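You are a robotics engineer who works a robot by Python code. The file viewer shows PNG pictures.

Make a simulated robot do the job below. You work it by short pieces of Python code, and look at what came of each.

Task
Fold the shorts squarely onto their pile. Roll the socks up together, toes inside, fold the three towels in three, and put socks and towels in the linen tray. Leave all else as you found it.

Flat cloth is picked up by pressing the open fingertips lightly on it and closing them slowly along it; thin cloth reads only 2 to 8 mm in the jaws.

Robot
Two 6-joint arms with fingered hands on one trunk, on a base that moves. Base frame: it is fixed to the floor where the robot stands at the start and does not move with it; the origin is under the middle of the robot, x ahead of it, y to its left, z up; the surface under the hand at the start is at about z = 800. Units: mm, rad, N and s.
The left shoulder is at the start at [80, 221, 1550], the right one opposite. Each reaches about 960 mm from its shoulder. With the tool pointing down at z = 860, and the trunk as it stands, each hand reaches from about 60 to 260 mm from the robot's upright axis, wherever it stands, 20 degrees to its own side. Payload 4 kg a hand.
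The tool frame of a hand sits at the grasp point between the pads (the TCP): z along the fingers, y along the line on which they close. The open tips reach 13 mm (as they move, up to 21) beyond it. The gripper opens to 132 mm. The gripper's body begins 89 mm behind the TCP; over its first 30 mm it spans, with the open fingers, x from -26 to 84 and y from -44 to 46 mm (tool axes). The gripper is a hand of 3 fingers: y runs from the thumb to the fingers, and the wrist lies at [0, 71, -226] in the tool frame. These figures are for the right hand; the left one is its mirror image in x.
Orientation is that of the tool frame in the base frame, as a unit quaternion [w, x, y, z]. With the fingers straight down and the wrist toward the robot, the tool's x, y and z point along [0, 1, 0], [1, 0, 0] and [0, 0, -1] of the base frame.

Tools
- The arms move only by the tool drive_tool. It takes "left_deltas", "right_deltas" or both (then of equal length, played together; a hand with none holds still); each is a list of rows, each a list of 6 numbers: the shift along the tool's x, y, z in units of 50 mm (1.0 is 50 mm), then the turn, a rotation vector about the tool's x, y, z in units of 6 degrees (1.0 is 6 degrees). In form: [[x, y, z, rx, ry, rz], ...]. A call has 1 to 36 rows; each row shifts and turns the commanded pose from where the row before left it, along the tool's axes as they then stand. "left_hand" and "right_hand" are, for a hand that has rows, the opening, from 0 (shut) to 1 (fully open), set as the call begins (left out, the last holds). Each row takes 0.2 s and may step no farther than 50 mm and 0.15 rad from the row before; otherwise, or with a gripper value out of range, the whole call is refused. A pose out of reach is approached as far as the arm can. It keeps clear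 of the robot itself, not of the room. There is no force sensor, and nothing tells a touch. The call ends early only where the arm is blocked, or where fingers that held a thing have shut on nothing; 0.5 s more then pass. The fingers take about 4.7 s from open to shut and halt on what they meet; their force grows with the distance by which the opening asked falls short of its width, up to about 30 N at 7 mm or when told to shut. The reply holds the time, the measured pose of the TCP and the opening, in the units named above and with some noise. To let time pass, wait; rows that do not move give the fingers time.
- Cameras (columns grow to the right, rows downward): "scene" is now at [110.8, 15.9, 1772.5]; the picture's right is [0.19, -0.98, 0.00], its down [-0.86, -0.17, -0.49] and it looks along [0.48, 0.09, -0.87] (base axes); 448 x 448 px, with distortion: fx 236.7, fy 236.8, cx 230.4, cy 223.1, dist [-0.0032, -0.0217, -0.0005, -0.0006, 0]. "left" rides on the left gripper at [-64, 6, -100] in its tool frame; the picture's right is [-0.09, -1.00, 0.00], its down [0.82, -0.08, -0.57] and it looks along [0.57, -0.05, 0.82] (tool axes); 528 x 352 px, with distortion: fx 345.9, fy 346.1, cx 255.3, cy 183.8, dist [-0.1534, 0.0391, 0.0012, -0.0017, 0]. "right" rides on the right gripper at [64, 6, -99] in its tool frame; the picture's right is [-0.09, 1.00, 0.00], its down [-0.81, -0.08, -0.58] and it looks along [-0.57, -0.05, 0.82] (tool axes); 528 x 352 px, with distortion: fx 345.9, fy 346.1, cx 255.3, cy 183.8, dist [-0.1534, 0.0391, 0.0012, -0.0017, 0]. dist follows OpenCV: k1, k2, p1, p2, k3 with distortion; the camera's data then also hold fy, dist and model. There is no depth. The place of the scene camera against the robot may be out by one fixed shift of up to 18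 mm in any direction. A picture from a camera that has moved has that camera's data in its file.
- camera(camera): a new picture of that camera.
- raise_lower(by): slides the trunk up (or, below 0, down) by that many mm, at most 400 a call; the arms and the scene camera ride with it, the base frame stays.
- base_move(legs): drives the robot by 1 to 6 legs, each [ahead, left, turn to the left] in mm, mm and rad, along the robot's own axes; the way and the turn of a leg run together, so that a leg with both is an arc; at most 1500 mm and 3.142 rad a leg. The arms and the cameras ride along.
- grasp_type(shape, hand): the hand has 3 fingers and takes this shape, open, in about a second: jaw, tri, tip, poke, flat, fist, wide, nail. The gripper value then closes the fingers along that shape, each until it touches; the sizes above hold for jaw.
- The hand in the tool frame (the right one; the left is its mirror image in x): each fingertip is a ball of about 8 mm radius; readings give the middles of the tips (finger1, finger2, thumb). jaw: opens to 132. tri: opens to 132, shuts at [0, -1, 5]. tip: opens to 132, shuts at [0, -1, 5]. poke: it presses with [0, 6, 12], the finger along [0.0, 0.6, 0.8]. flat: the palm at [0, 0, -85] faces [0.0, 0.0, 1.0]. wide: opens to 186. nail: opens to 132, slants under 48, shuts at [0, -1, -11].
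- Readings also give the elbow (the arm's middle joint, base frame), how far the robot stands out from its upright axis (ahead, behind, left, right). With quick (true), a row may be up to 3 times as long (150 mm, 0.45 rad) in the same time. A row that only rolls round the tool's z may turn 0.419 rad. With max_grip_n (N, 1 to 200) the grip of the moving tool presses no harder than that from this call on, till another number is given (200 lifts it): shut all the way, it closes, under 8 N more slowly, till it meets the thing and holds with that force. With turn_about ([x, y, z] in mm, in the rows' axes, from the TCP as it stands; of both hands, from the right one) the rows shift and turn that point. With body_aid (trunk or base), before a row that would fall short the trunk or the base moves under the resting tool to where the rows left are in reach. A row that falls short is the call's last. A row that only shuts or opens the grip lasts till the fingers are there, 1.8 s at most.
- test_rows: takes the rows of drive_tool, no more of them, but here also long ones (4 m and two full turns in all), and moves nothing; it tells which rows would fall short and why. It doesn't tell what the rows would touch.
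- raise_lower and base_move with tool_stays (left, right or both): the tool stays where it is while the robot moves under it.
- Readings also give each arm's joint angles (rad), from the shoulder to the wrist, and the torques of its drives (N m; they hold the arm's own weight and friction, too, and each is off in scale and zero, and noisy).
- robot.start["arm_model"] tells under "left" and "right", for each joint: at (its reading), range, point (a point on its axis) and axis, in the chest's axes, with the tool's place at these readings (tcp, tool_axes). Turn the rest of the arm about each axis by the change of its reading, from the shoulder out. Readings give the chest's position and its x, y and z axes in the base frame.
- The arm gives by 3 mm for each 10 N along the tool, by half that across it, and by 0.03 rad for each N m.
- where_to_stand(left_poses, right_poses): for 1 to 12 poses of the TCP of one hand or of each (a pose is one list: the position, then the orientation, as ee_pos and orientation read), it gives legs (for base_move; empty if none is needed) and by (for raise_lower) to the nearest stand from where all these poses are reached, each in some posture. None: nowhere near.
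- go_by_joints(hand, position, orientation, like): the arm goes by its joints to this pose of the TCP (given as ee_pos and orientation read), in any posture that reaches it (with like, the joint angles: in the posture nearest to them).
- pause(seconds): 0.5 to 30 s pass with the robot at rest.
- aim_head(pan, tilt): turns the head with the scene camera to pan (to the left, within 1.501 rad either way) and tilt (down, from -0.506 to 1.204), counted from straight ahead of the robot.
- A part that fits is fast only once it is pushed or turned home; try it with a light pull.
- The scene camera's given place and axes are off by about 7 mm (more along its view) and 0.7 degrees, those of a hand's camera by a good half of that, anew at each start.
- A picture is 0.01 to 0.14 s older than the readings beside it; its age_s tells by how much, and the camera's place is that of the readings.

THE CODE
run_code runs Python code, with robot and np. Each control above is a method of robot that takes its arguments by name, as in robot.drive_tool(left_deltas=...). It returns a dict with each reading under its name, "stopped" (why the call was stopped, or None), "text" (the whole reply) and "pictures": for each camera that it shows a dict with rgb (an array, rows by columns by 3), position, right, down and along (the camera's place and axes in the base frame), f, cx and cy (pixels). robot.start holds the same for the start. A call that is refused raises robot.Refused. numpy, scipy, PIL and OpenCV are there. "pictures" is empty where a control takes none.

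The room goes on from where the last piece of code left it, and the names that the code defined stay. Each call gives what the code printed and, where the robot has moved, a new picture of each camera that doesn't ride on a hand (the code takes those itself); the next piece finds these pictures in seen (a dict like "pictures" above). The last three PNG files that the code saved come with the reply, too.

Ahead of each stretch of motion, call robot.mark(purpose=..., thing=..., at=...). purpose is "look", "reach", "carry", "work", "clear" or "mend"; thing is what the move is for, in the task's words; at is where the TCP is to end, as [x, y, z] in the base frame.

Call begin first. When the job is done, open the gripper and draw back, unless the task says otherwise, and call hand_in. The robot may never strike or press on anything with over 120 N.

Request:
begin()

```text
The code runs in /workdir/runs/start0.
time: 0.0
left_ee_pos: [370.1, 221.4, 927.3]
left_orientation: [0.175, 0.685, 0.686, 0.175]
left_finger_gap: 131.9
left_shape: jaw
left_fingertips: [[-11.6, 74.6, 5.2], [12.6, 74.2, 5.4], [0.2, -75.5, 4.7]]
left_joint angles: [0.0, -0.374, 0.0, 1.977, 0.0, -1.799, 0.0]
left_joint torques: [-0.32, 1.09, 0.01, 7.93, 0.03, 0.0, 0.0]
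left_elbow: [-21.0, 221.0, 1187.0]
right_ee_pos: [563.4, -64.6, 926.2]
right_orientation: [0.0, 0.707, 0.707, -0.001]
right_finger_gap: 131.9
right_shape: jaw
right_fingertips: [[12.4, 74.1, 6.2], [-11.8, 73.8, 5.7], [0.3, -75.5, 4.1]]
right_joint angles: [-0.276, 0.621, 0.0, 0.724, 0.194, -2.016, 0.3]
right_joint torques: [0.65, 20.3, 0.15, 7.02, 0.1, -0.58, 0.42]
right_elbow: [320.0, -153.0, 1267.0]
trunk travel left (down, up): [-802.0, 38.0]
robot x, y, heading: [-4.3, 1.7, 0.003]
stands out: [700.0, 290.0, 290.0, 310.0]
chest position: [3.1, 0.7, 1549.6]
chest axes: [[1.0, 0.0, -0.002], [0.0, 1.0, -0.0004], [0.002, 0.0004, 1.0]]
head pan, tilt: [0.194, 1.059]
at 0 s; pictures: scene
```

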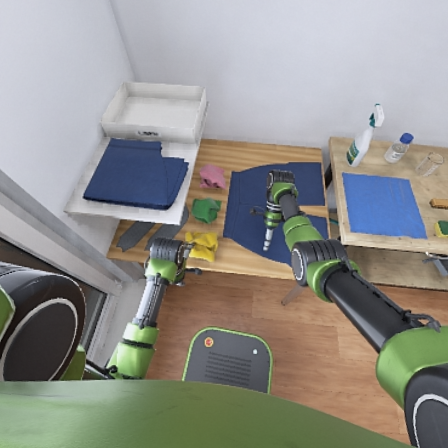

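```python
from PIL import Image
import json
print(robot.start.keys())
for k,v in robot.start.items():
    if k not in ('pictures','text'): print(k, v)
def save(p,name,scale=2,crop=None):
    im=Image.fromarray(np.asarray(p['rgb']).astype('uint8'))
    if crop: im=im.crop(crop)
    im=im.resize((int(im.width*scale),int(im.height*scale)),Image.LANCZOS)
    im.save(name)
s=robot.camera(camera='scene')['pictures']['scene']
print({k:v for k,v in s.items() if k!='rgb'})
save(s,'s.png',4,(50,60,448,310))
l=robot.camera(camera='left')['pictures']['left']; save(l,'l.png',2)
r=robot.camera(camera='right')['pictures']['right']; save(r,'r.png',2)
print({k:v for k,v in l.items() if k!='rgb'})
print({k:v for k,v in r.items() if k!='rgb'})
```

```text
dict_keys(['stopped', 'text', 'time', 'left_ee_pos', 'left_orientation', 'left_finger_gap', 'left_shape', 'left_fingertips', 'left_joint angles', 'left_joint torques', 'left_elbow', 'right_ee_pos', 'right_orientation', 'right_finger_gap', 'right_shape', 'right_fingertips', 'right_joint angles', 'right_joint torques', 'right_elbow', 'trunk travel left (down, up)', 'robot x, y, heading', 'stands out', 'chest position', 'chest axes', 'head pan, tilt', 'pictures', 'arm_model'])
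stopped None
time 0.0
left_ee_pos [370.1, 221.4, 927.3]
left_orientation [0.175, 0.685, 0.686, 0.175]
left_finger_gap 131.9
left_shape jaw
left_fingertips [[-11.6, 74.6, 5.2], [12.6, 74.2, 5.4], [0.2, -75.5, 4.7]]
left_joint angles [0.0, -0.374, 0.0, 1.977, 0.0, -1.799, 0.0]
left_joint torques [-0.32, 1.09, 0.01, 7.93, 0.03, 0.0, 0.0]
left_elbow [-21.0, 221.0, 1187.0]
right_ee_pos [563.4, -64.6, 926.2]
right_orientation [0.0, 0.707, 0.707, -0.001]
right_finger_gap 131.9
right_shape jaw
right_fingertips [[12.4, 74.1, 6.2], [-11.8, 73.8, 5.7], [0.3, -75.5, 4.1]]
right_joint angles [-0.276, 0.621, 0.0, 0.724, 0.194, -2.016, 0.3]
right_joint torques [0.65, 20.3, 0.15, 7.02, 0.1, -0.58, 0.42]
right_elbow [320.0, -153.0, 1267.0]
trunk travel left (down, up) [-802.0, 38.0]
robot x, y, heading [-4.3, 1.7, 0.003]
stands out [700.0, 290.0, 290.0, 310.0]
chest position [3.1, 0.7, 1549.6]
chest axes [[1.0, 0.0, -0.002], [0.0, 1.0, -0.0004], [0.002, 0.0004, 1.0]]
head pan, tilt [0.194, 1.059]
arm_model {'left': {'at': [0.0007, -0.37315, 0.0, 1.97711, 0.00017, -1.80013, 0.0], 'range': [[-1.8675, 1.8675], [-1.15192, 2.16421], [0.0, 0.0], [0.03491, 2.56563], [-2.86234, 2.86234], [-2.00713, 2.00713], [-3.00197, 3.00197]], 'point': [[76.7, 220.1, 104.0], [76.9, 220.2, 0.4], [36.1, 220.2, -104.5], [-23.7, 220.2, -362.8], [87.0, 220.3, -396.9], [319.4, 220.5, -388.8], [305.9, 220.5, -457.4]], 'axis': [[-0.002, -0.0004, 1.0], [0.0007, -1.0, -0.0004], [0.0, 0.0, 0.0], [0.0007, -1.0, -0.0004], [-0.9994, -0.0007, -0.0351], [0.0007, -1.0, -0.0003], [0.193, -0.0001, 0.9812]], 'slides': [False, False, False, False, False, False, False], 'tcp': [366.4, 220.6, -620.5], 'tool_axes': [[-0.0008, 1.0, 0.0003], [0.8757, 0.0005, 0.4829], [0.4829, 0.0006, -0.8757]]}, 'right': {'at': [-0.27594, 0.62064, 0.0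, 0.72396, 0.19356, -2.01603, 0.29967], 'range': [[-1.8675, 1.8675], [-1.15192, 2.16421], [0.0, 0.0], [0.03491, 2.56563], [-2.86234, 2.86234], [-2.00713, 2.00713], [-3.00197, 3.00197]], 'point': [[76.7, -221.5, 103.8], [76.9, -221.5, 0.2], [140.0, -203.6, -91.2], [317.0, -153.5, -282.3], [411.6, -126.8, -343.6], [629.7, -65.0, -395.3], [584.9, -65.1, -449.0]], 'axis': [[0.002, 0.0004, -1.0], [0.2725, -0.9622, 0.0001], [0.0, 0.0, 0.0], [0.2725, -0.9622, 0.0001], [0.9381, 0.2656, -0.2223], [0.2262, -0.9559, -0.1874], [-0.6407, -0.0011, -0.7678]], 'slides': [False, False, False, False, False, False, False], 'tcp': [559.6, -65.4, -621.1], 'tool_axes': [[0.0004, 1.0, -0.0017], [1.0, -0.0004, 0.0027], [0.0027, -0.0017, -1.0]]}}
{'position': array([ 110.8,   15.9, 1772.5]), 'right': array([ 0.1928, -0.9812,  0.    ]), 'down': array([-0.8563, -0.1683, -0.4883]), 'along': array([ 0.4792,  0.0941, -0.8727]), 'f': 236.7, 'cx': 230.4, 'cy': 223.1, 'fy': 236.8, 'dist': array([-0.0032, -0.0217, -0.0005, -0.0006,  0.    ]), 'model': 'radial', 'age_s': 0.023}
{'position': array([ 327.1,  156. , 1018.7]), 'right': array([-0.8739, -0.0931, -0.4772]), 'down': array([-0.3417,  0.8159,  0.4666]), 'along': array([ 0.3458,  0.5708, -0.7448]), 'f': 345.9, 'cx': 255.3, 'cy': 183.8, 'fy': 346.1, 'dist': array([-0.1534,  0.0391,  0.0012, -0.0017,  0.    ]), 'model': 'radial', 'age_s': 0.037}
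{'position': array([ 5.6960e+02, -1.0000e-01,  1.0259e+03]), 'right': array([ 9.956e-01, -9.460e-02, -6.000e-04]), 'down': array([-0.0768, -0.812 ,  0.5785]), 'along': array([-0.0553, -0.576 , -0.8156]), 'f': 345.9, 'cx': 255.3, 'cy': 183.8, 'fy': 346.1, 'dist': array([-0.1534,  0.0391,  0.0012, -0.0017,  0.    ]), 'model': 'radial', 'age_s': 0.04}
at 0 s; pictures: s.png, l.png, r.png
```

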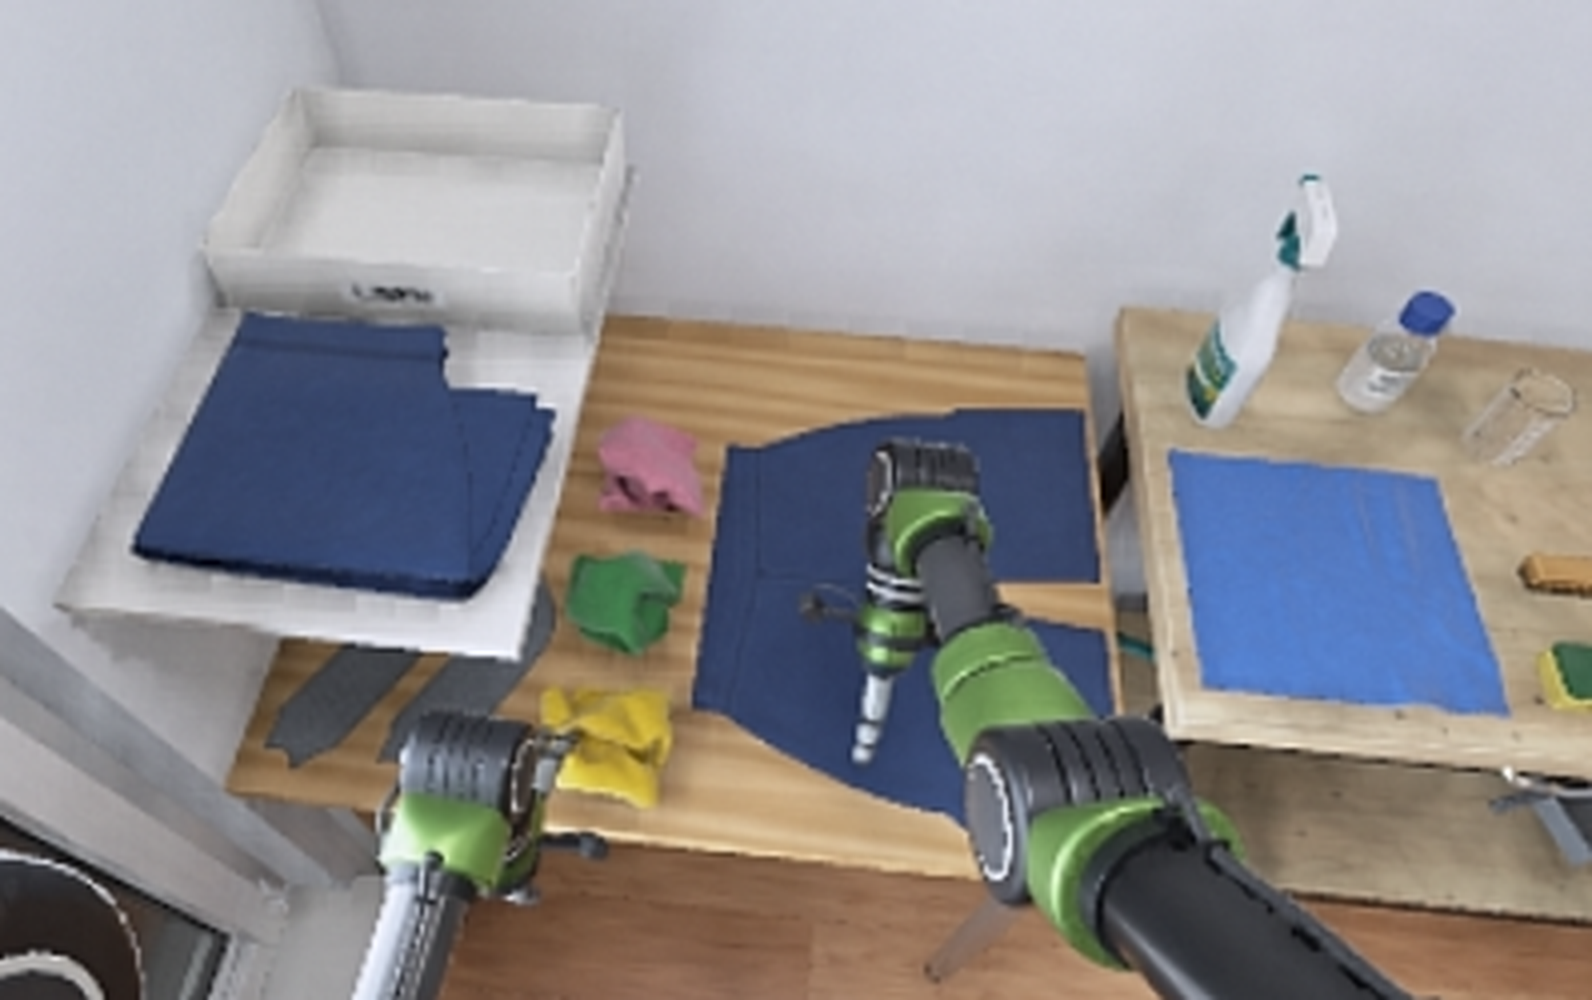

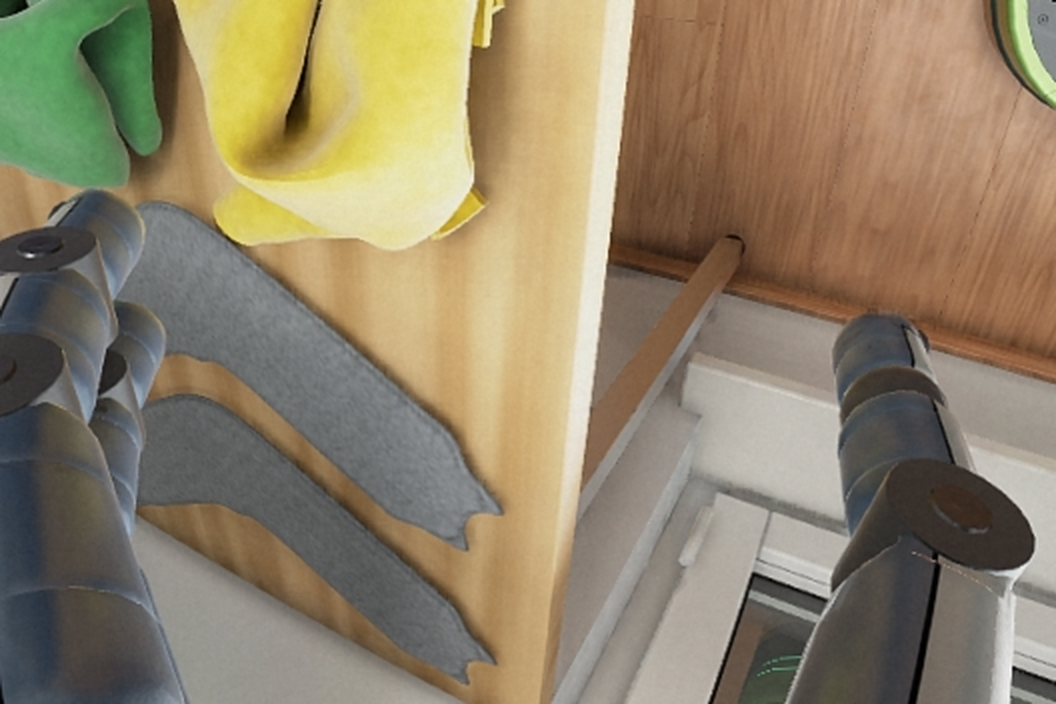

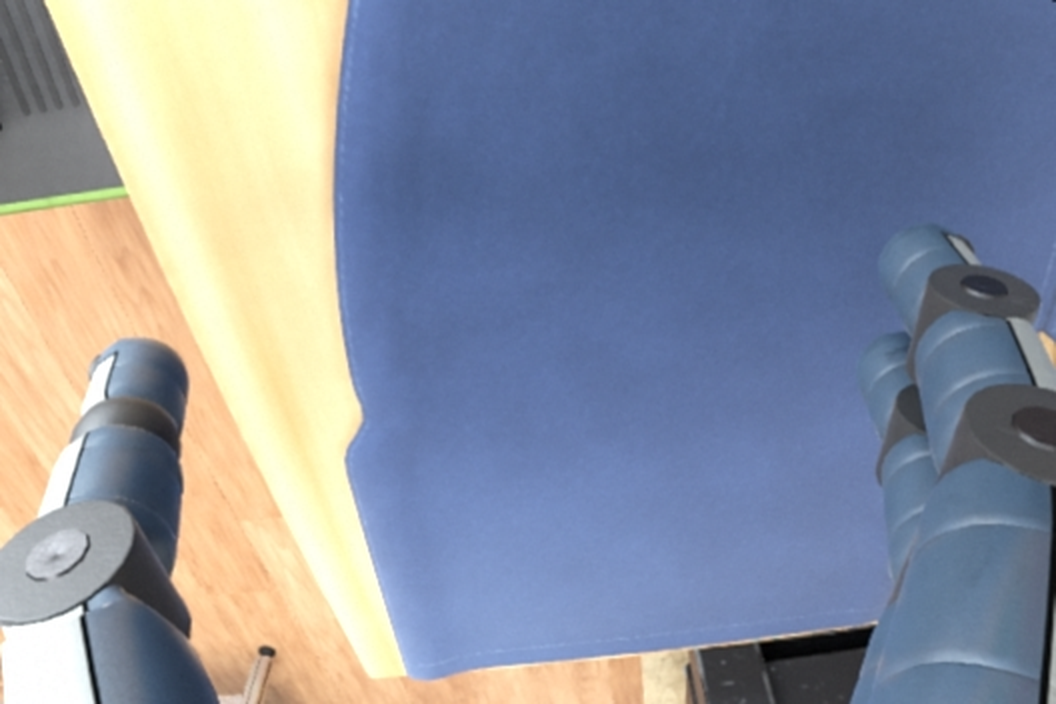

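```python
import cv2
from scipy.spatial.transform import Rotation as Rot
np.set_printoptions(precision=1,suppress=True,linewidth=160)
def Kd(p):
    return np.array([[p['f'],0,p['cx']],[0,p.get('fy',p['f']),p['cy']],[0,0,1.]]),np.array(p['dist'],float)
def Rc(p): return np.array([p['right'],p['down'],p['along']],float)
def ray(p,u,v):
    K,d=Kd(p)
    x=cv2.undistortPointsIter(np.array([[[u,v]]],float),K,d,None,None,(3,50,1e-9))[0,0]
    r=Rc(p).T@np.array([x[0],x[1],1]); return r/np.linalg.norm(r)
def hit(p,u,v,z):
    r=ray(p,u,v); o=np.array(p['position'],float); return o+r*(z-o[2])/r[2]
def proj(p,P):
    P=np.atleast_2d(np.array(P,float)); K,d=Kd(p)
    c=(P-np.array(p['position']))@Rc(p).T
    x=c[:,0]/c[:,2]; y=c[:,1]/c[:,2]; r2=x*x+y*y
    k=1+d[0]*r2+d[1]*r2**2+d[4]*r2**3
    xd=x*k+2*d[2]*x*y+d[3]*(r2+2*x*x); yd=y*k+d[2]*(r2+2*y*y)+2*d[3]*x*y
    uv=np.stack([K[0,0]*xd+K[0,2],K[1,1]*yd+K[1,2]],1)
    uv[(c[:,2]<=1)|(r2>2.5)]=-1e4
    return uv
def tri(*obs):
    A=np.zeros((3,3));b=np.zeros(3);L=[]
    for p,u,v in obs:
        r=ray(p,u,v);o=np.array(p['position'],float);M=np.eye(3)-np.outer(r,r);A+=M;b+=M@o;L.append((M,o))
    X=np.linalg.solve(A,b); return X,[round(float(np.linalg.norm(M@(X-o))),1) for M,o in L]
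def ortho(p,z,xr,yr,res=1.0,name=None,grid=50,ret=False):
    # picture up = +x, left = +y
    xs=np.arange(xr[1],xr[0],-res); ys=np.arange(yr[1],yr[0],-res)
    X,Y=np.meshgrid(xs,ys,indexing='ij')
    uv=proj(p,np.stack([X.ravel(),Y.ravel(),np.full(X.size,z)],1)).astype('float32')
    im=cv2.remap(np.asarray(p['rgb']).astype('uint8'),uv[:,0].reshape(X.shape),uv[:,1].reshape(X.shape),cv2.INTER_CUBIC)
    raw=im.copy()
    if grid:
        ov=im.copy()
        for x in np.arange(np.ceil(xr[0]/grid)*grid,xr[1],grid):
            i=int(round((xr[1]-x)/res)); cv2.line(ov,(0,i),(im.shape[1],i),(255,255,255),1)
        for y in np.arange(np.ceil(yr[0]/grid)*grid,yr[1],grid):
            j=int(round((yr[1]-y)/res)); cv2.line(ov,(j,0),(j,im.shape[0]),(255,255,255),1)
        im=cv2.addWeighted(im,0.72,ov,0.28,0)
        for x in np.arange(np.ceil(xr[0]/grid)*grid,xr[1],grid):
            i=int(round((xr[1]-x)/res)); cv2.putText(im,str(int(x)),(2,i+4),0,0.42,(255,0,0),1,cv2.LINE_AA)
        for y in np.arange(np.ceil(yr[0]/grid)*grid,yr[1],grid):
            j=int(round((yr[1]-y)/res)); cv2.putText(im,str(int(y)),(j-14,12),0,0.42,(255,0,0),1,cv2.LINE_AA)
    if name: Image.fromarray(im).save(name)
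    return raw if ret else im
s0,l0,r0=s,l,r
def avgcam(c,n=6):
    ps=[robot.camera(camera=c)['pictures'][c] for i in range(n)]
    p=dict(ps[-1]); p['rgb']=np.mean([np.asarray(q['rgb'],float) for q in ps],0).round().astype('uint8'); return p
s0=avgcam('scene')
_=ortho(s0,800,(250,1000),(-500,800),1.0,'o.png')
_=ortho(l0,800,(250,800),(100,800),0.7,'ol.png')
_=ortho(r0,800,(300,800),(-450,100),0.7,'or.png')
```

```text
at 0 s; pictures: o.png, ol.png, or.png
```

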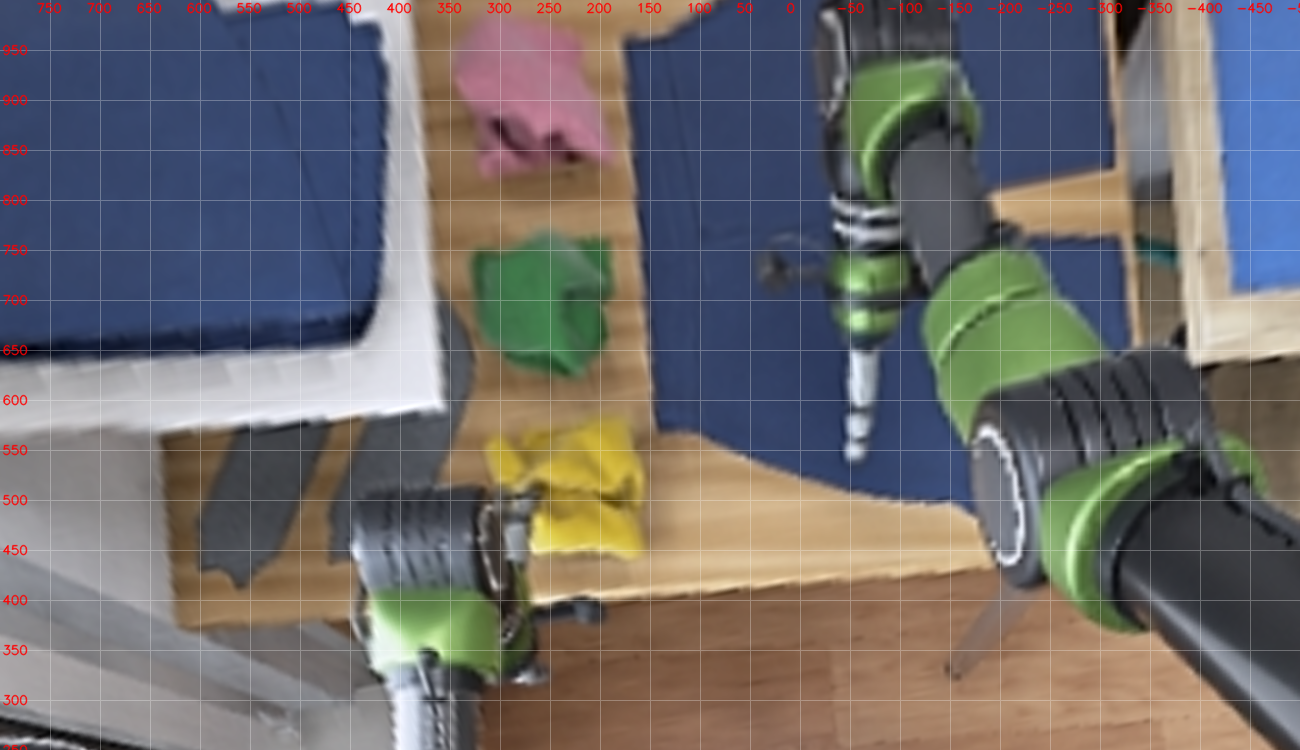

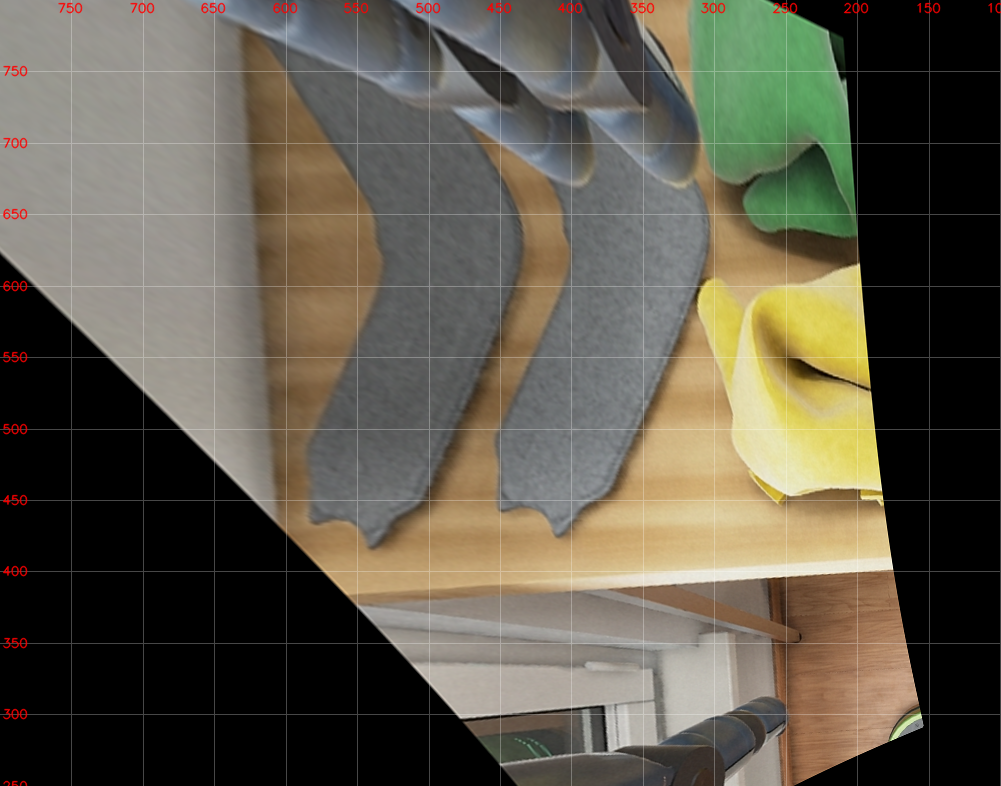

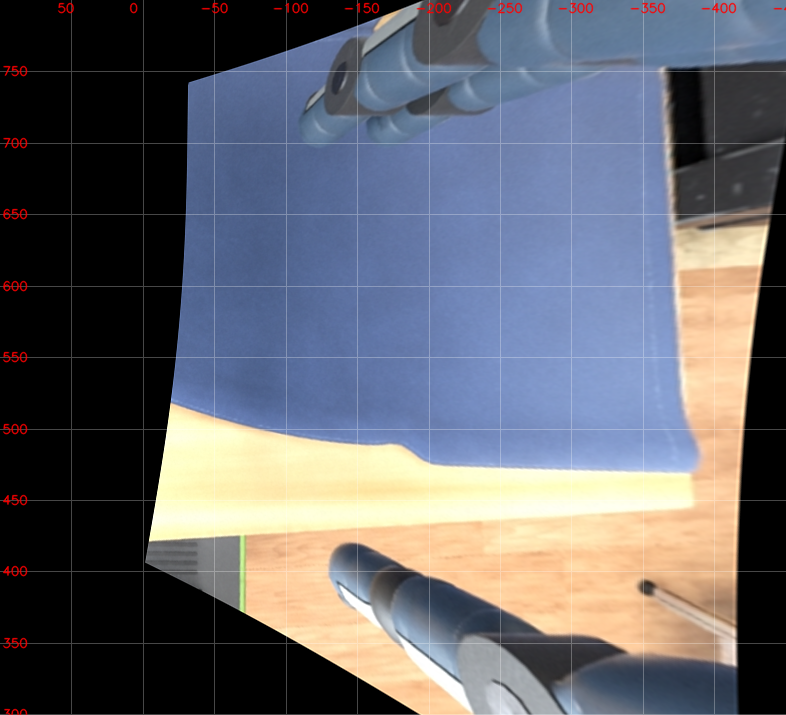

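```python
def px(a,b): return (50+(a+.5)/4-.5,60+(b+.5)/4-.5)
for n,(a,b) in dict(FL=(228,790),BR=(1086,353),Fmid=(965,868),Bmid=(605,317),Lmid=(280,640),Rmid=(1120,710)).items():
    print(n,hit(s0,*px(a,b),800))
for n,(a,b) in dict(shFL=(57,603),shFR=(520,655),shBR=(636,172),pileFL=(135,548),pileFR=(470,585),pileBL=(245,313),pileBR=(443,326)).items():
    print(n,[hit(s0,*px(a,b),z) for z in (950,1000,1050,1100)])
_=ortho(s0,800,(300,1300),(-600,800),1.0,'o.png')
_=ortho(s0,1050,(300,1300),(100,800),0.8,'o2.png')
save(s0,'s.png',7,(55,70,235,240))
```

```text
FL [373.5 618.1 800. ]
BR [1230.5 -295.2  800. ]
Fmid [ 441.8 -177.   800. ]
Bmid [1167.9  400.4  800. ]
Lmid [561.8 640.8 800. ]
Rmid [ 660.1 -337.9  800. ]
shFL [array([488.7, 790.8, 950. ]), array([ 465.7,  743.7, 1000. ]), array([ 442.7,  696.6, 1050. ]), array([ 419.8,  649.5, 1100. ])]
shFR [array([522.2, 302.5, 950. ]), array([ 497.2,  285.1, 1000. ]), array([ 472.2,  267.7, 1050. ]), array([ 447.2,  250.3, 1100. ])]
shBR [array([1294.4,  372. ,  950. ]), array([1222.4,  350.4, 1000. ]), array([1150.5,  328.7, 1050. ]), array([1078.5,  307.1, 1100. ])]
pileFL [array([568.3, 744.5, 950. ]), array([ 540.5,  700.2, 1000. ]), array([ 512.6,  655.9, 1050. ]), array([ 484.8,  611.6, 1100. ])]
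pileFR [array([592.1, 378. , 950. ]), array([ 562.9,  356. , 1000. ]), array([ 533.6,  334. , 1050. ]), array([ 504.3,  312. , 1100. ])]
pileBL [array([926.5, 785.7, 950. ]), array([ 876.9,  738.9, 1000. ]), array([ 827.3,  692.1, 1050. ]), array([ 777.7,  645.3, 1100. ])]
pileBR [array([951.1, 533.6, 950. ]), array([ 900. ,  502.1, 1000. ]), array([ 848.9,  470.6, 1050. ]), array([ 797.8,  439.2, 1100. ])]
at 0 s; pictures: o.png, o2.png, s.png
```

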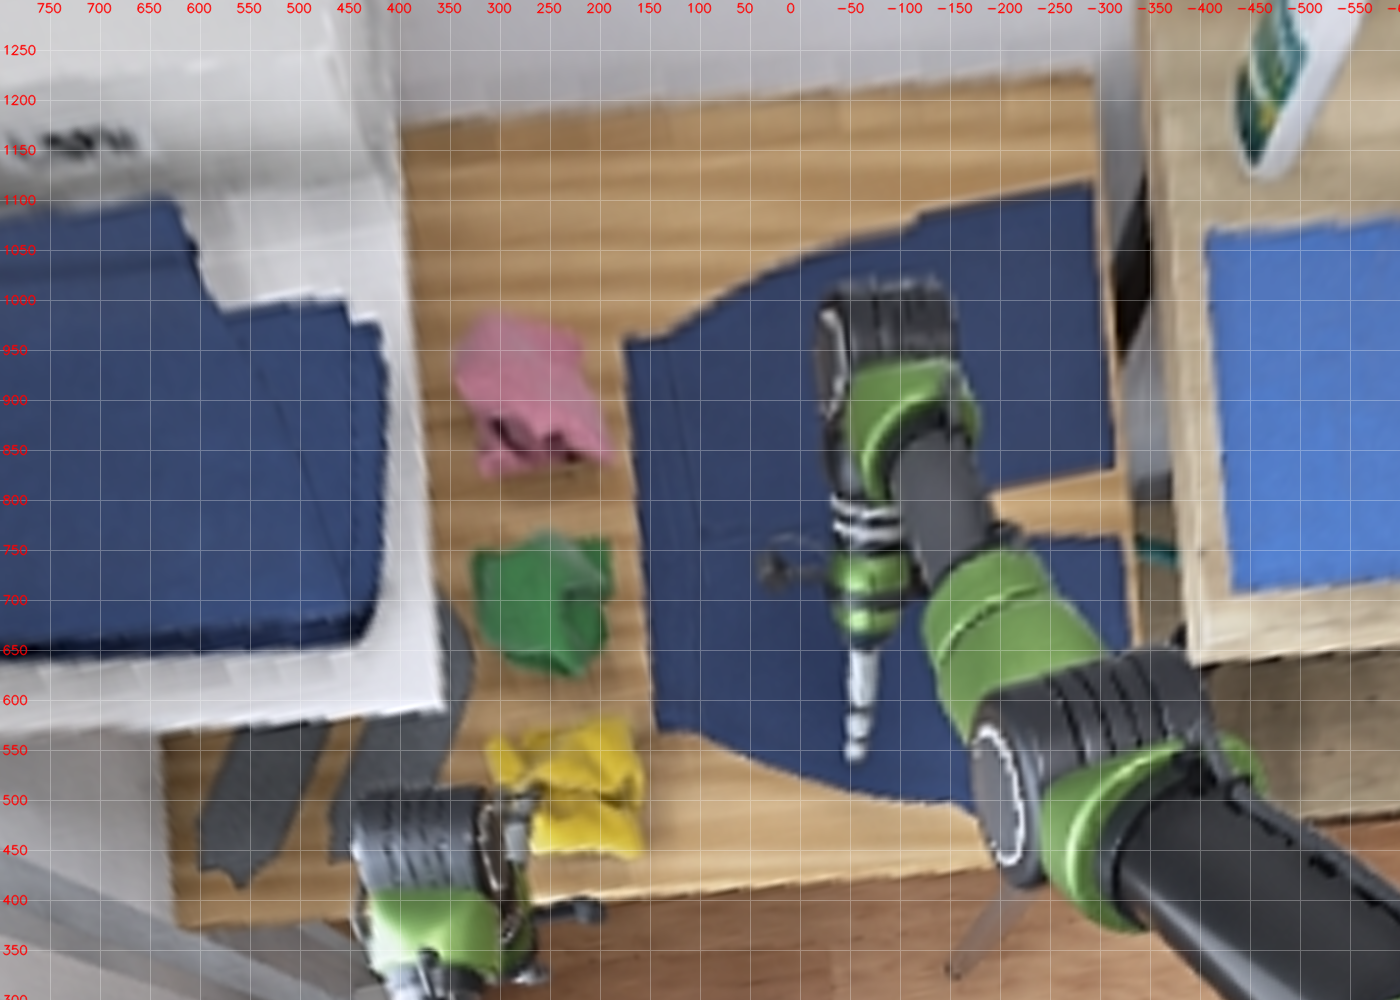

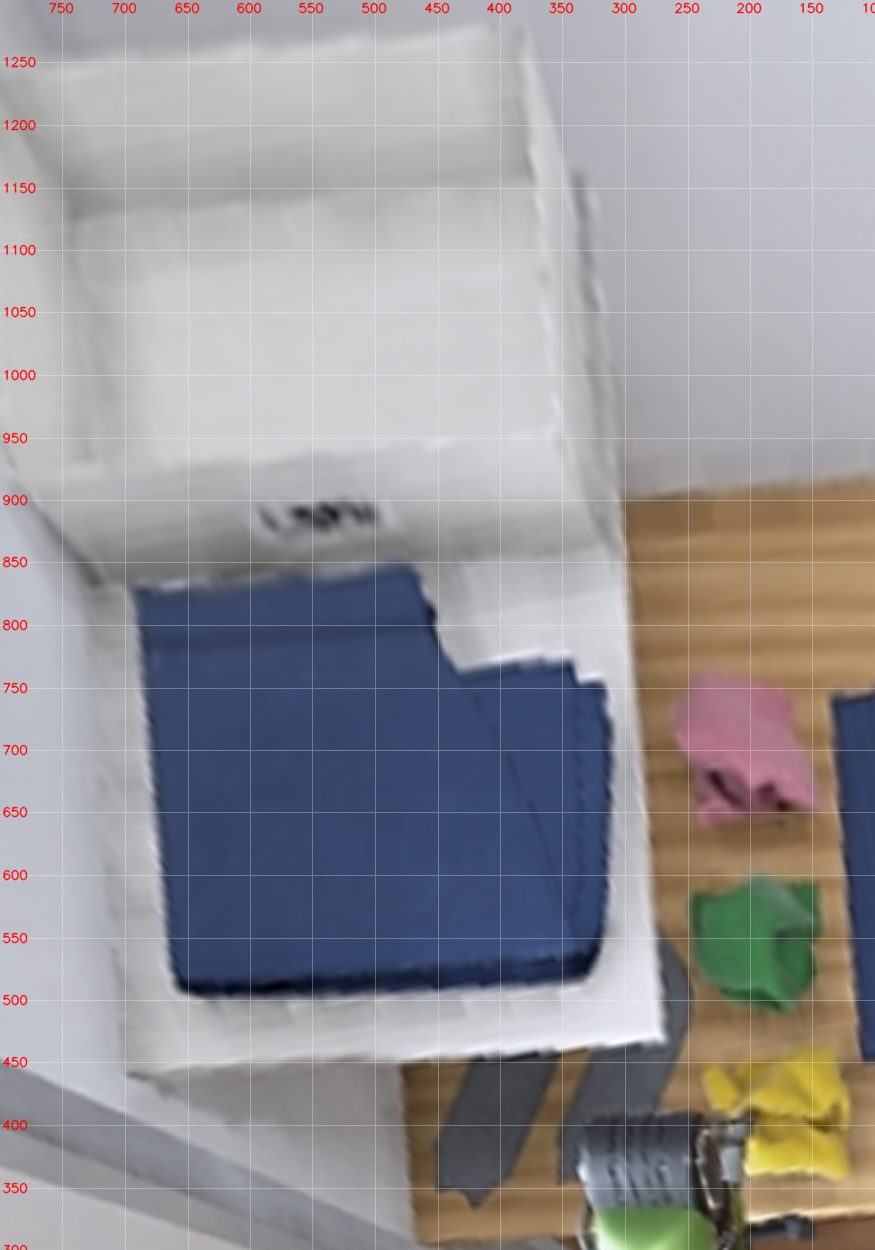

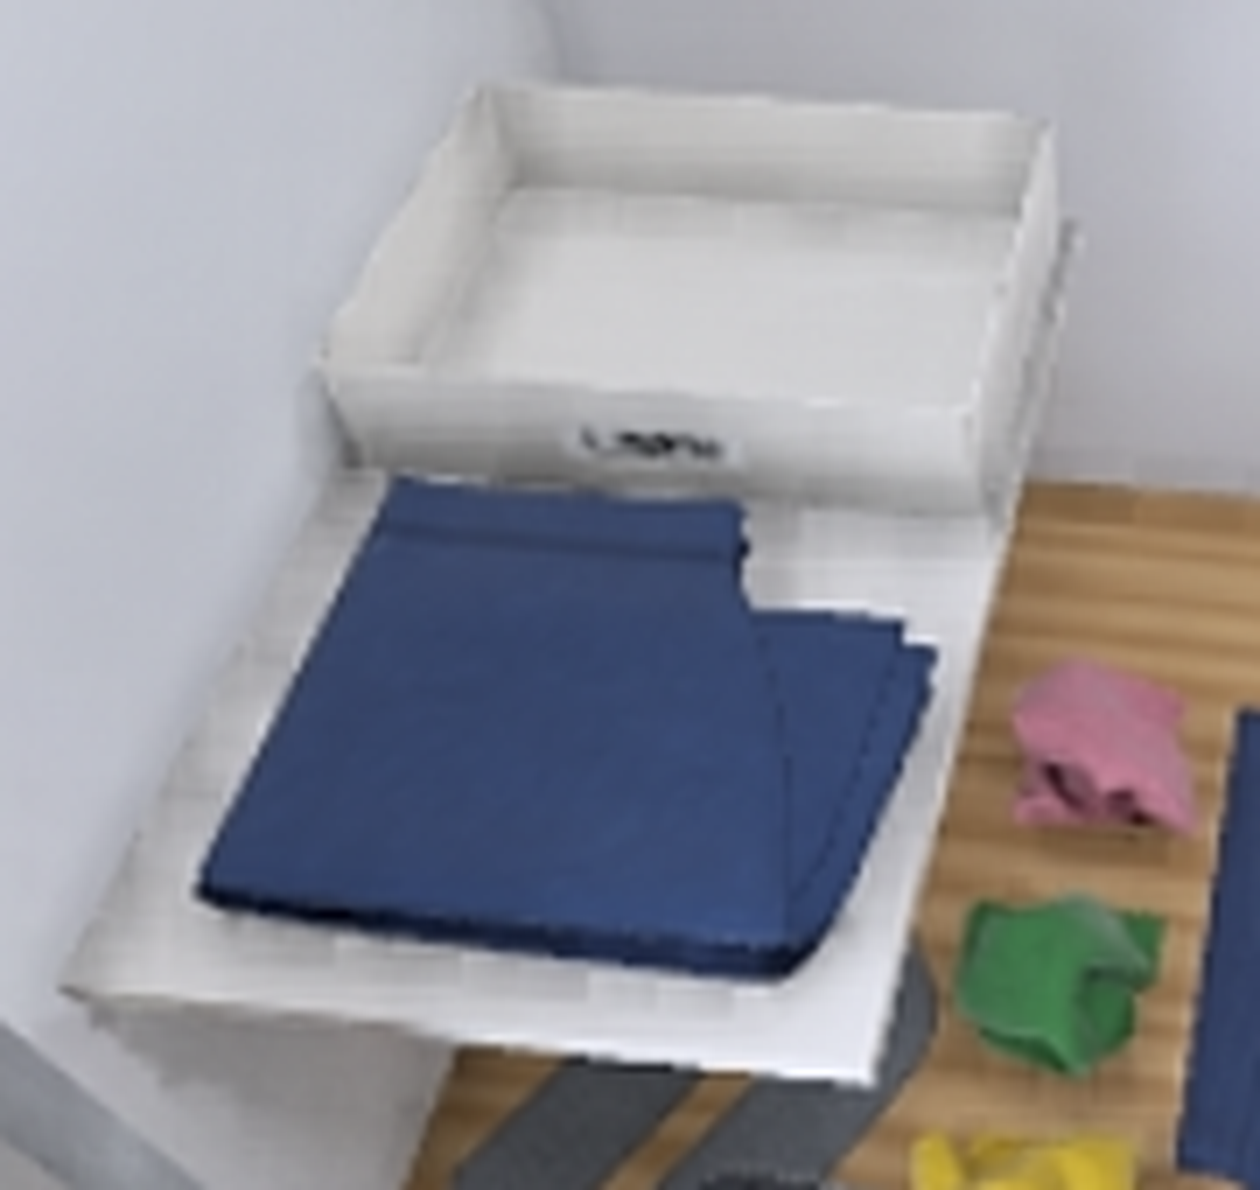

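```python
from scipy.optimize import least_squares
AM=robot.start['arm_model']
def rotm(ax,a):
    ax=np.array(ax,float); K=np.array([[0,-ax[2],ax[1]],[ax[2],0,-ax[0]],[-ax[1],ax[0],0]])
    return np.eye(3)+np.sin(a)*K+(1-np.cos(a))*K@K
IDX=[0,1,3,4,5,6]
MOD={h:dict(at=np.array(AM[h]['at'])[IDX],rng=np.array(AM[h]['range'])[IDX],pt=np.array(AM[h]['point'])[IDX],
   ax=np.array([np.array(AM[h]['axis'][i])/np.linalg.norm(AM[h]['axis'][i]) for i in IDX]),tcp=np.array(AM[h]['tcp']),R=Rot.from_matrix(np.array(AM[h]['tool_axes']).T).as_matrix()) for h in('left','right')}
def fk(h,q,full=False):
    m=MOD[h]; R=np.eye(3); t=np.zeros(3); P=[];A=[]
    for i in range(6):
        P.append(R@m['pt'][i]+t); A.append(R@m['ax'][i])
        Ri=rotm(m['ax'][i],q[i]-m['at'][i]); ti=m['pt'][i]-Ri@m['pt'][i]
        t=R@ti+t; R=R@Ri
    p=R@m['tcp']+t; Rt=R@m['R']
    return (p,Rt,np.array(P),np.array(A)) if full else (p,Rt)
def ik(h,p,R,q0,it=60,clip=True):
    q=np.array(q0,float); rng=MOD[h]['rng']
    for k in range(it):
        pp,RR,P,A=fk(h,q,True)
        e=np.r_[(p-pp)/300,Rot.from_matrix(R@RR.T).as_rotvec()]
        if np.linalg.norm(e)<2e-4: break
        J=np.vstack([np.cross(A,pp-P).T/300,A.T])
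        dq=J.T@np.linalg.solve(J@J.T+1e-4*np.eye(6),e)
        dq*=min(1,0.4/np.abs(dq).max())
        q=q+dq
        if clip: q=np.clip(q,rng[:,0],rng[:,1])
    return q,np.linalg.norm(e)
def margin(h,q):
    r=MOD[h]['rng']; return float(np.minimum(q-r[:,0],r[:,1]-q).min())
def allik(h,p,R):
    out=[]
    for q5 in(-2,0,2):
      for q6 in(-1,1):
        for q7 in (-2,0,2):
            q,e=ik(h,p,R,[0,0.4,1.2,q5,q6,q7],40)
            if e<1e-3 and not any(np.abs(q-o).max()<0.05 for o in out): out.append(q)
    return out
def Rdown(yaw,tilt=0,tdir=0):
    # tool y (thumb->fingers) points to azimuth yaw (deg); then fingers are tilted by tilt toward azimuth tdir
    a=np.radians(yaw); y=np.array([np.cos(a),np.sin(a),0]); z=np.array([0,0,-1.]); R=np.stack([np.cross(y,z),y,z],1)
    d=np.radians(tdir); ax=np.cross(z,[np.cos(d),np.sin(d),0])
    return rotm(ax,np.radians(tilt))@R
np.set_printoptions(precision=2)
for h in MOD:
    p,R,P,A=fk(h,np.zeros(6),True); print(h,p,'\n',R,'\n',P,'\n',A)
# reach of right hand, by yaw, for some chest heights
for cz in (1450,1300,1200):
  for x in (350,500,650,780):
    row=[]
    for yaw in range(0,360,45):
        S=allik('right',np.array([x,-150,815-cz]),Rdown(yaw))
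        row.append('%d:%s'%(yaw,'/'.join('%.1f'%margin('right',q) for q in S) or '-'))
    print(cz,x,row)
print(hit(s0,230,328,300),hit(s0,230,328,400),hit(s0,230,328,200))
```

```text
left [ 169.53  220.54 -934.62] 
 [[ 0.    0.76  0.64]
 [ 1.   -0.    0.  ]
 [ 0.    0.64 -0.76]] 
 [[  76.7   220.1   104.  ]
 [  76.9   220.2     0.4 ]
 [ 115.63  220.28 -374.48]
 [  77.88  220.33 -483.99]
 [  78.27  220.46 -716.53]
 [  78.4   220.48 -786.44]] 
 [[-0. -0.  1.]
 [ 0. -1. -0.]
 [ 0. -1. -0.]
 [-0. -0.  1.]
 [-0. -1. -0.]
 [-0. -0.  1.]]
right [ 169.61 -221.12 -934.88] 
 [[-0.    0.76  0.64]
 [ 1.   -0.    0.  ]
 [ 0.    0.64 -0.76]] 
 [[  76.7  -221.5   103.8 ]
 [  76.89 -221.5     0.2 ]
 [ 115.59 -221.29 -374.74]
 [  77.9  -221.32 -484.28]
 [  78.33 -221.18 -716.79]
 [  78.48 -221.18 -786.72]] 
 [[ 0.  0. -1.]
 [ 0. -1. -0.]
 [ 0. -1. -0.]
 [ 0.  0. -1.]
 [ 0. -1. -0.]
 [ 0.  0. -1.]]
1450 350 ['0:-', '45:-', '90:0.1/0.1', '135:0.6/0.4', '180:0.3/0.0', '225:0.6/0.2', '270:0.4/0.4', '315:-']
1450 500 ['0:-', '45:-', '90:0.3/0.3', '135:0.7/0.4', '180:0.1', '225:0.7/0.2', '270:0.4/0.4', '315:0.0/0.0']
1450 650 ['0:-', '45:-', '90:0.3/0.3', '135:0.9/0.4', '180:0.1', '225:0.8/0.3', '270:0.6/0.4', '315:-']
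1450 780 ['0:-', '45:-', '90:-', '135:-', '180:-', '225:-', '270:-', '315:-']
1300 350 ['0:-', '45:-', '90:-', '135:0.3/0.3', '180:0.2', '225:0.1/0.2', '270:0.1/0.1', '315:-']
1300 500 ['0:-', '45:-', '90:-', '135:0.4/0.3', '180:0.0', '225:0.2/0.5', '270:0.1/0.1', '315:-']
1300 650 ['0:-', '45:-', '90:0.1/0.1', '135:0.5/0.3', '180:0.0', '225:0.2/0.6', '270:0.3/0.3', '315:-']
1300 780 ['0:-', '45:-', '90:-', '135:0.5/0.4', '180:0.0', '225:0.3/0.6', '270:-', '315:-']
1200 350 ['0:-', '45:-', '90:-', '135:0.0/0.0', '180:-', '225:-', '270:-', '315:-']
1200 500 ['0:-', '45:-', '90:-', '135:0.1/0.1', '180:0.0', '225:0.2/0.3', '270:-', '315:-']
1200 650 ['0:-', '45:-', '90:-', '135:0.3/0.3', '180:-', '225:0.2/0.4', '270:0.1/0.1', '315:-']
1200 780 ['0:-', '45:-', '90:-', '135:0.6/0.3', '180:-', '225:0.2/0.6', '270:0.2/0.2', '315:-']
[244.27  44.19 300.  ] [235.21  42.27 400.  ] [253.33  46.11 200.  ]
at 0 s; pictures: none, as the robot has not moved
```

```python
ST=dict(robot.start)
def upd(r):
    global ST
    for k,v in r.items():
        if k not in('pictures','text'): ST[k]=v
    return r
def q2R(q): return Rot.from_quat([q[1],q[2],q[3],q[0]]).as_matrix()
def R2q(R):
    q=Rot.from_matrix(R).as_quat(); return [float(q[3]),float(q[0]),float(q[1]),float(q[2])]
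def pose(h): return np.array(ST[h+'_ee_pos'],float),q2R(ST[h+'_orientation'])
def chest(): return np.array(ST['chest position'],float),Rot.from_matrix(np.array(ST['chest axes']).T).as_matrix()
def joints(h): return np.array(ST[h+'_joint angles'])[IDX]
def show():
    print('t',ST['time'],'stopped',ST['stopped'],'base',ST['robot x, y, heading'],'chest',ST['chest position'])
    for h in('left','right'):
        print(h,ST[h+'_ee_pos'],'gap',ST[h+'_finger_gap'],'q',joints(h),'tau',np.array(ST[h+'_joint torques'])[IDX])
robot.mark(purpose='reach',thing='shorts',at=[683,-190,926])
r=upd(robot.base_move(legs=[[120,-125,0]])); print(r['text'])
s1=avgcam('scene'); l1=avgcam('left',2); r1=avgcam('right',2)
save(s1,'s.png',4,(20,60,418,330)); save(l1,'l.png',2); save(r1,'r.png',2)
```

```text
time: 2.4
left_ee_pos: [488.7, 96.4, 927.5]
left_orientation: [0.175, 0.686, 0.684, 0.174]
left_finger_gap: 131.9
left_shape: jaw
left_fingertips: [[-11.6, 74.6, 5.2], [12.6, 74.2, 5.4], [0.2, -75.5, 4.7]]
left_joint angles: [0.0, -0.374, 0.0, 1.977, 0.0, -1.801, 0.0]
left_joint torques: [-0.12, 1.74, 0.06, 7.68, 0.05, -0.05, -0.03]
left_elbow: [98.0, 97.0, 1187.0]
right_ee_pos: [681.2, -189.6, 926.7]
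right_orientation: [0.001, 0.708, 0.706, -0.002]
right_finger_gap: 131.9
right_shape: jaw
right_fingertips: [[12.4, 74.1, 6.2], [-11.8, 73.8, 5.7], [0.3, -75.5, 4.1]]
right_joint angles: [-0.276, 0.623, 0.0, 0.721, 0.194, -2.016, 0.3]
right_joint torques: [1.05, 20.61, 0.1, 6.9, -0.05, -0.53, 0.3]
right_elbow: [438.0, -278.0, 1267.0]
trunk travel left (down, up): [-802.0, 38.0]
robot x, y, heading: [119.9, -125.7, -0.001]
stands out: [700.0, 290.0, 290.0, 310.0]
chest position: [120.6, -122.7, 1549.6]
chest axes: [[1.0, -0.003, -0.0012], [0.0029, 1.0, -0.0009], [0.0012, 0.0009, 1.0]]
head pan, tilt: [0.194, 1.059]
at 2 s; pictures: scene, s.png, l.png, r.png
```

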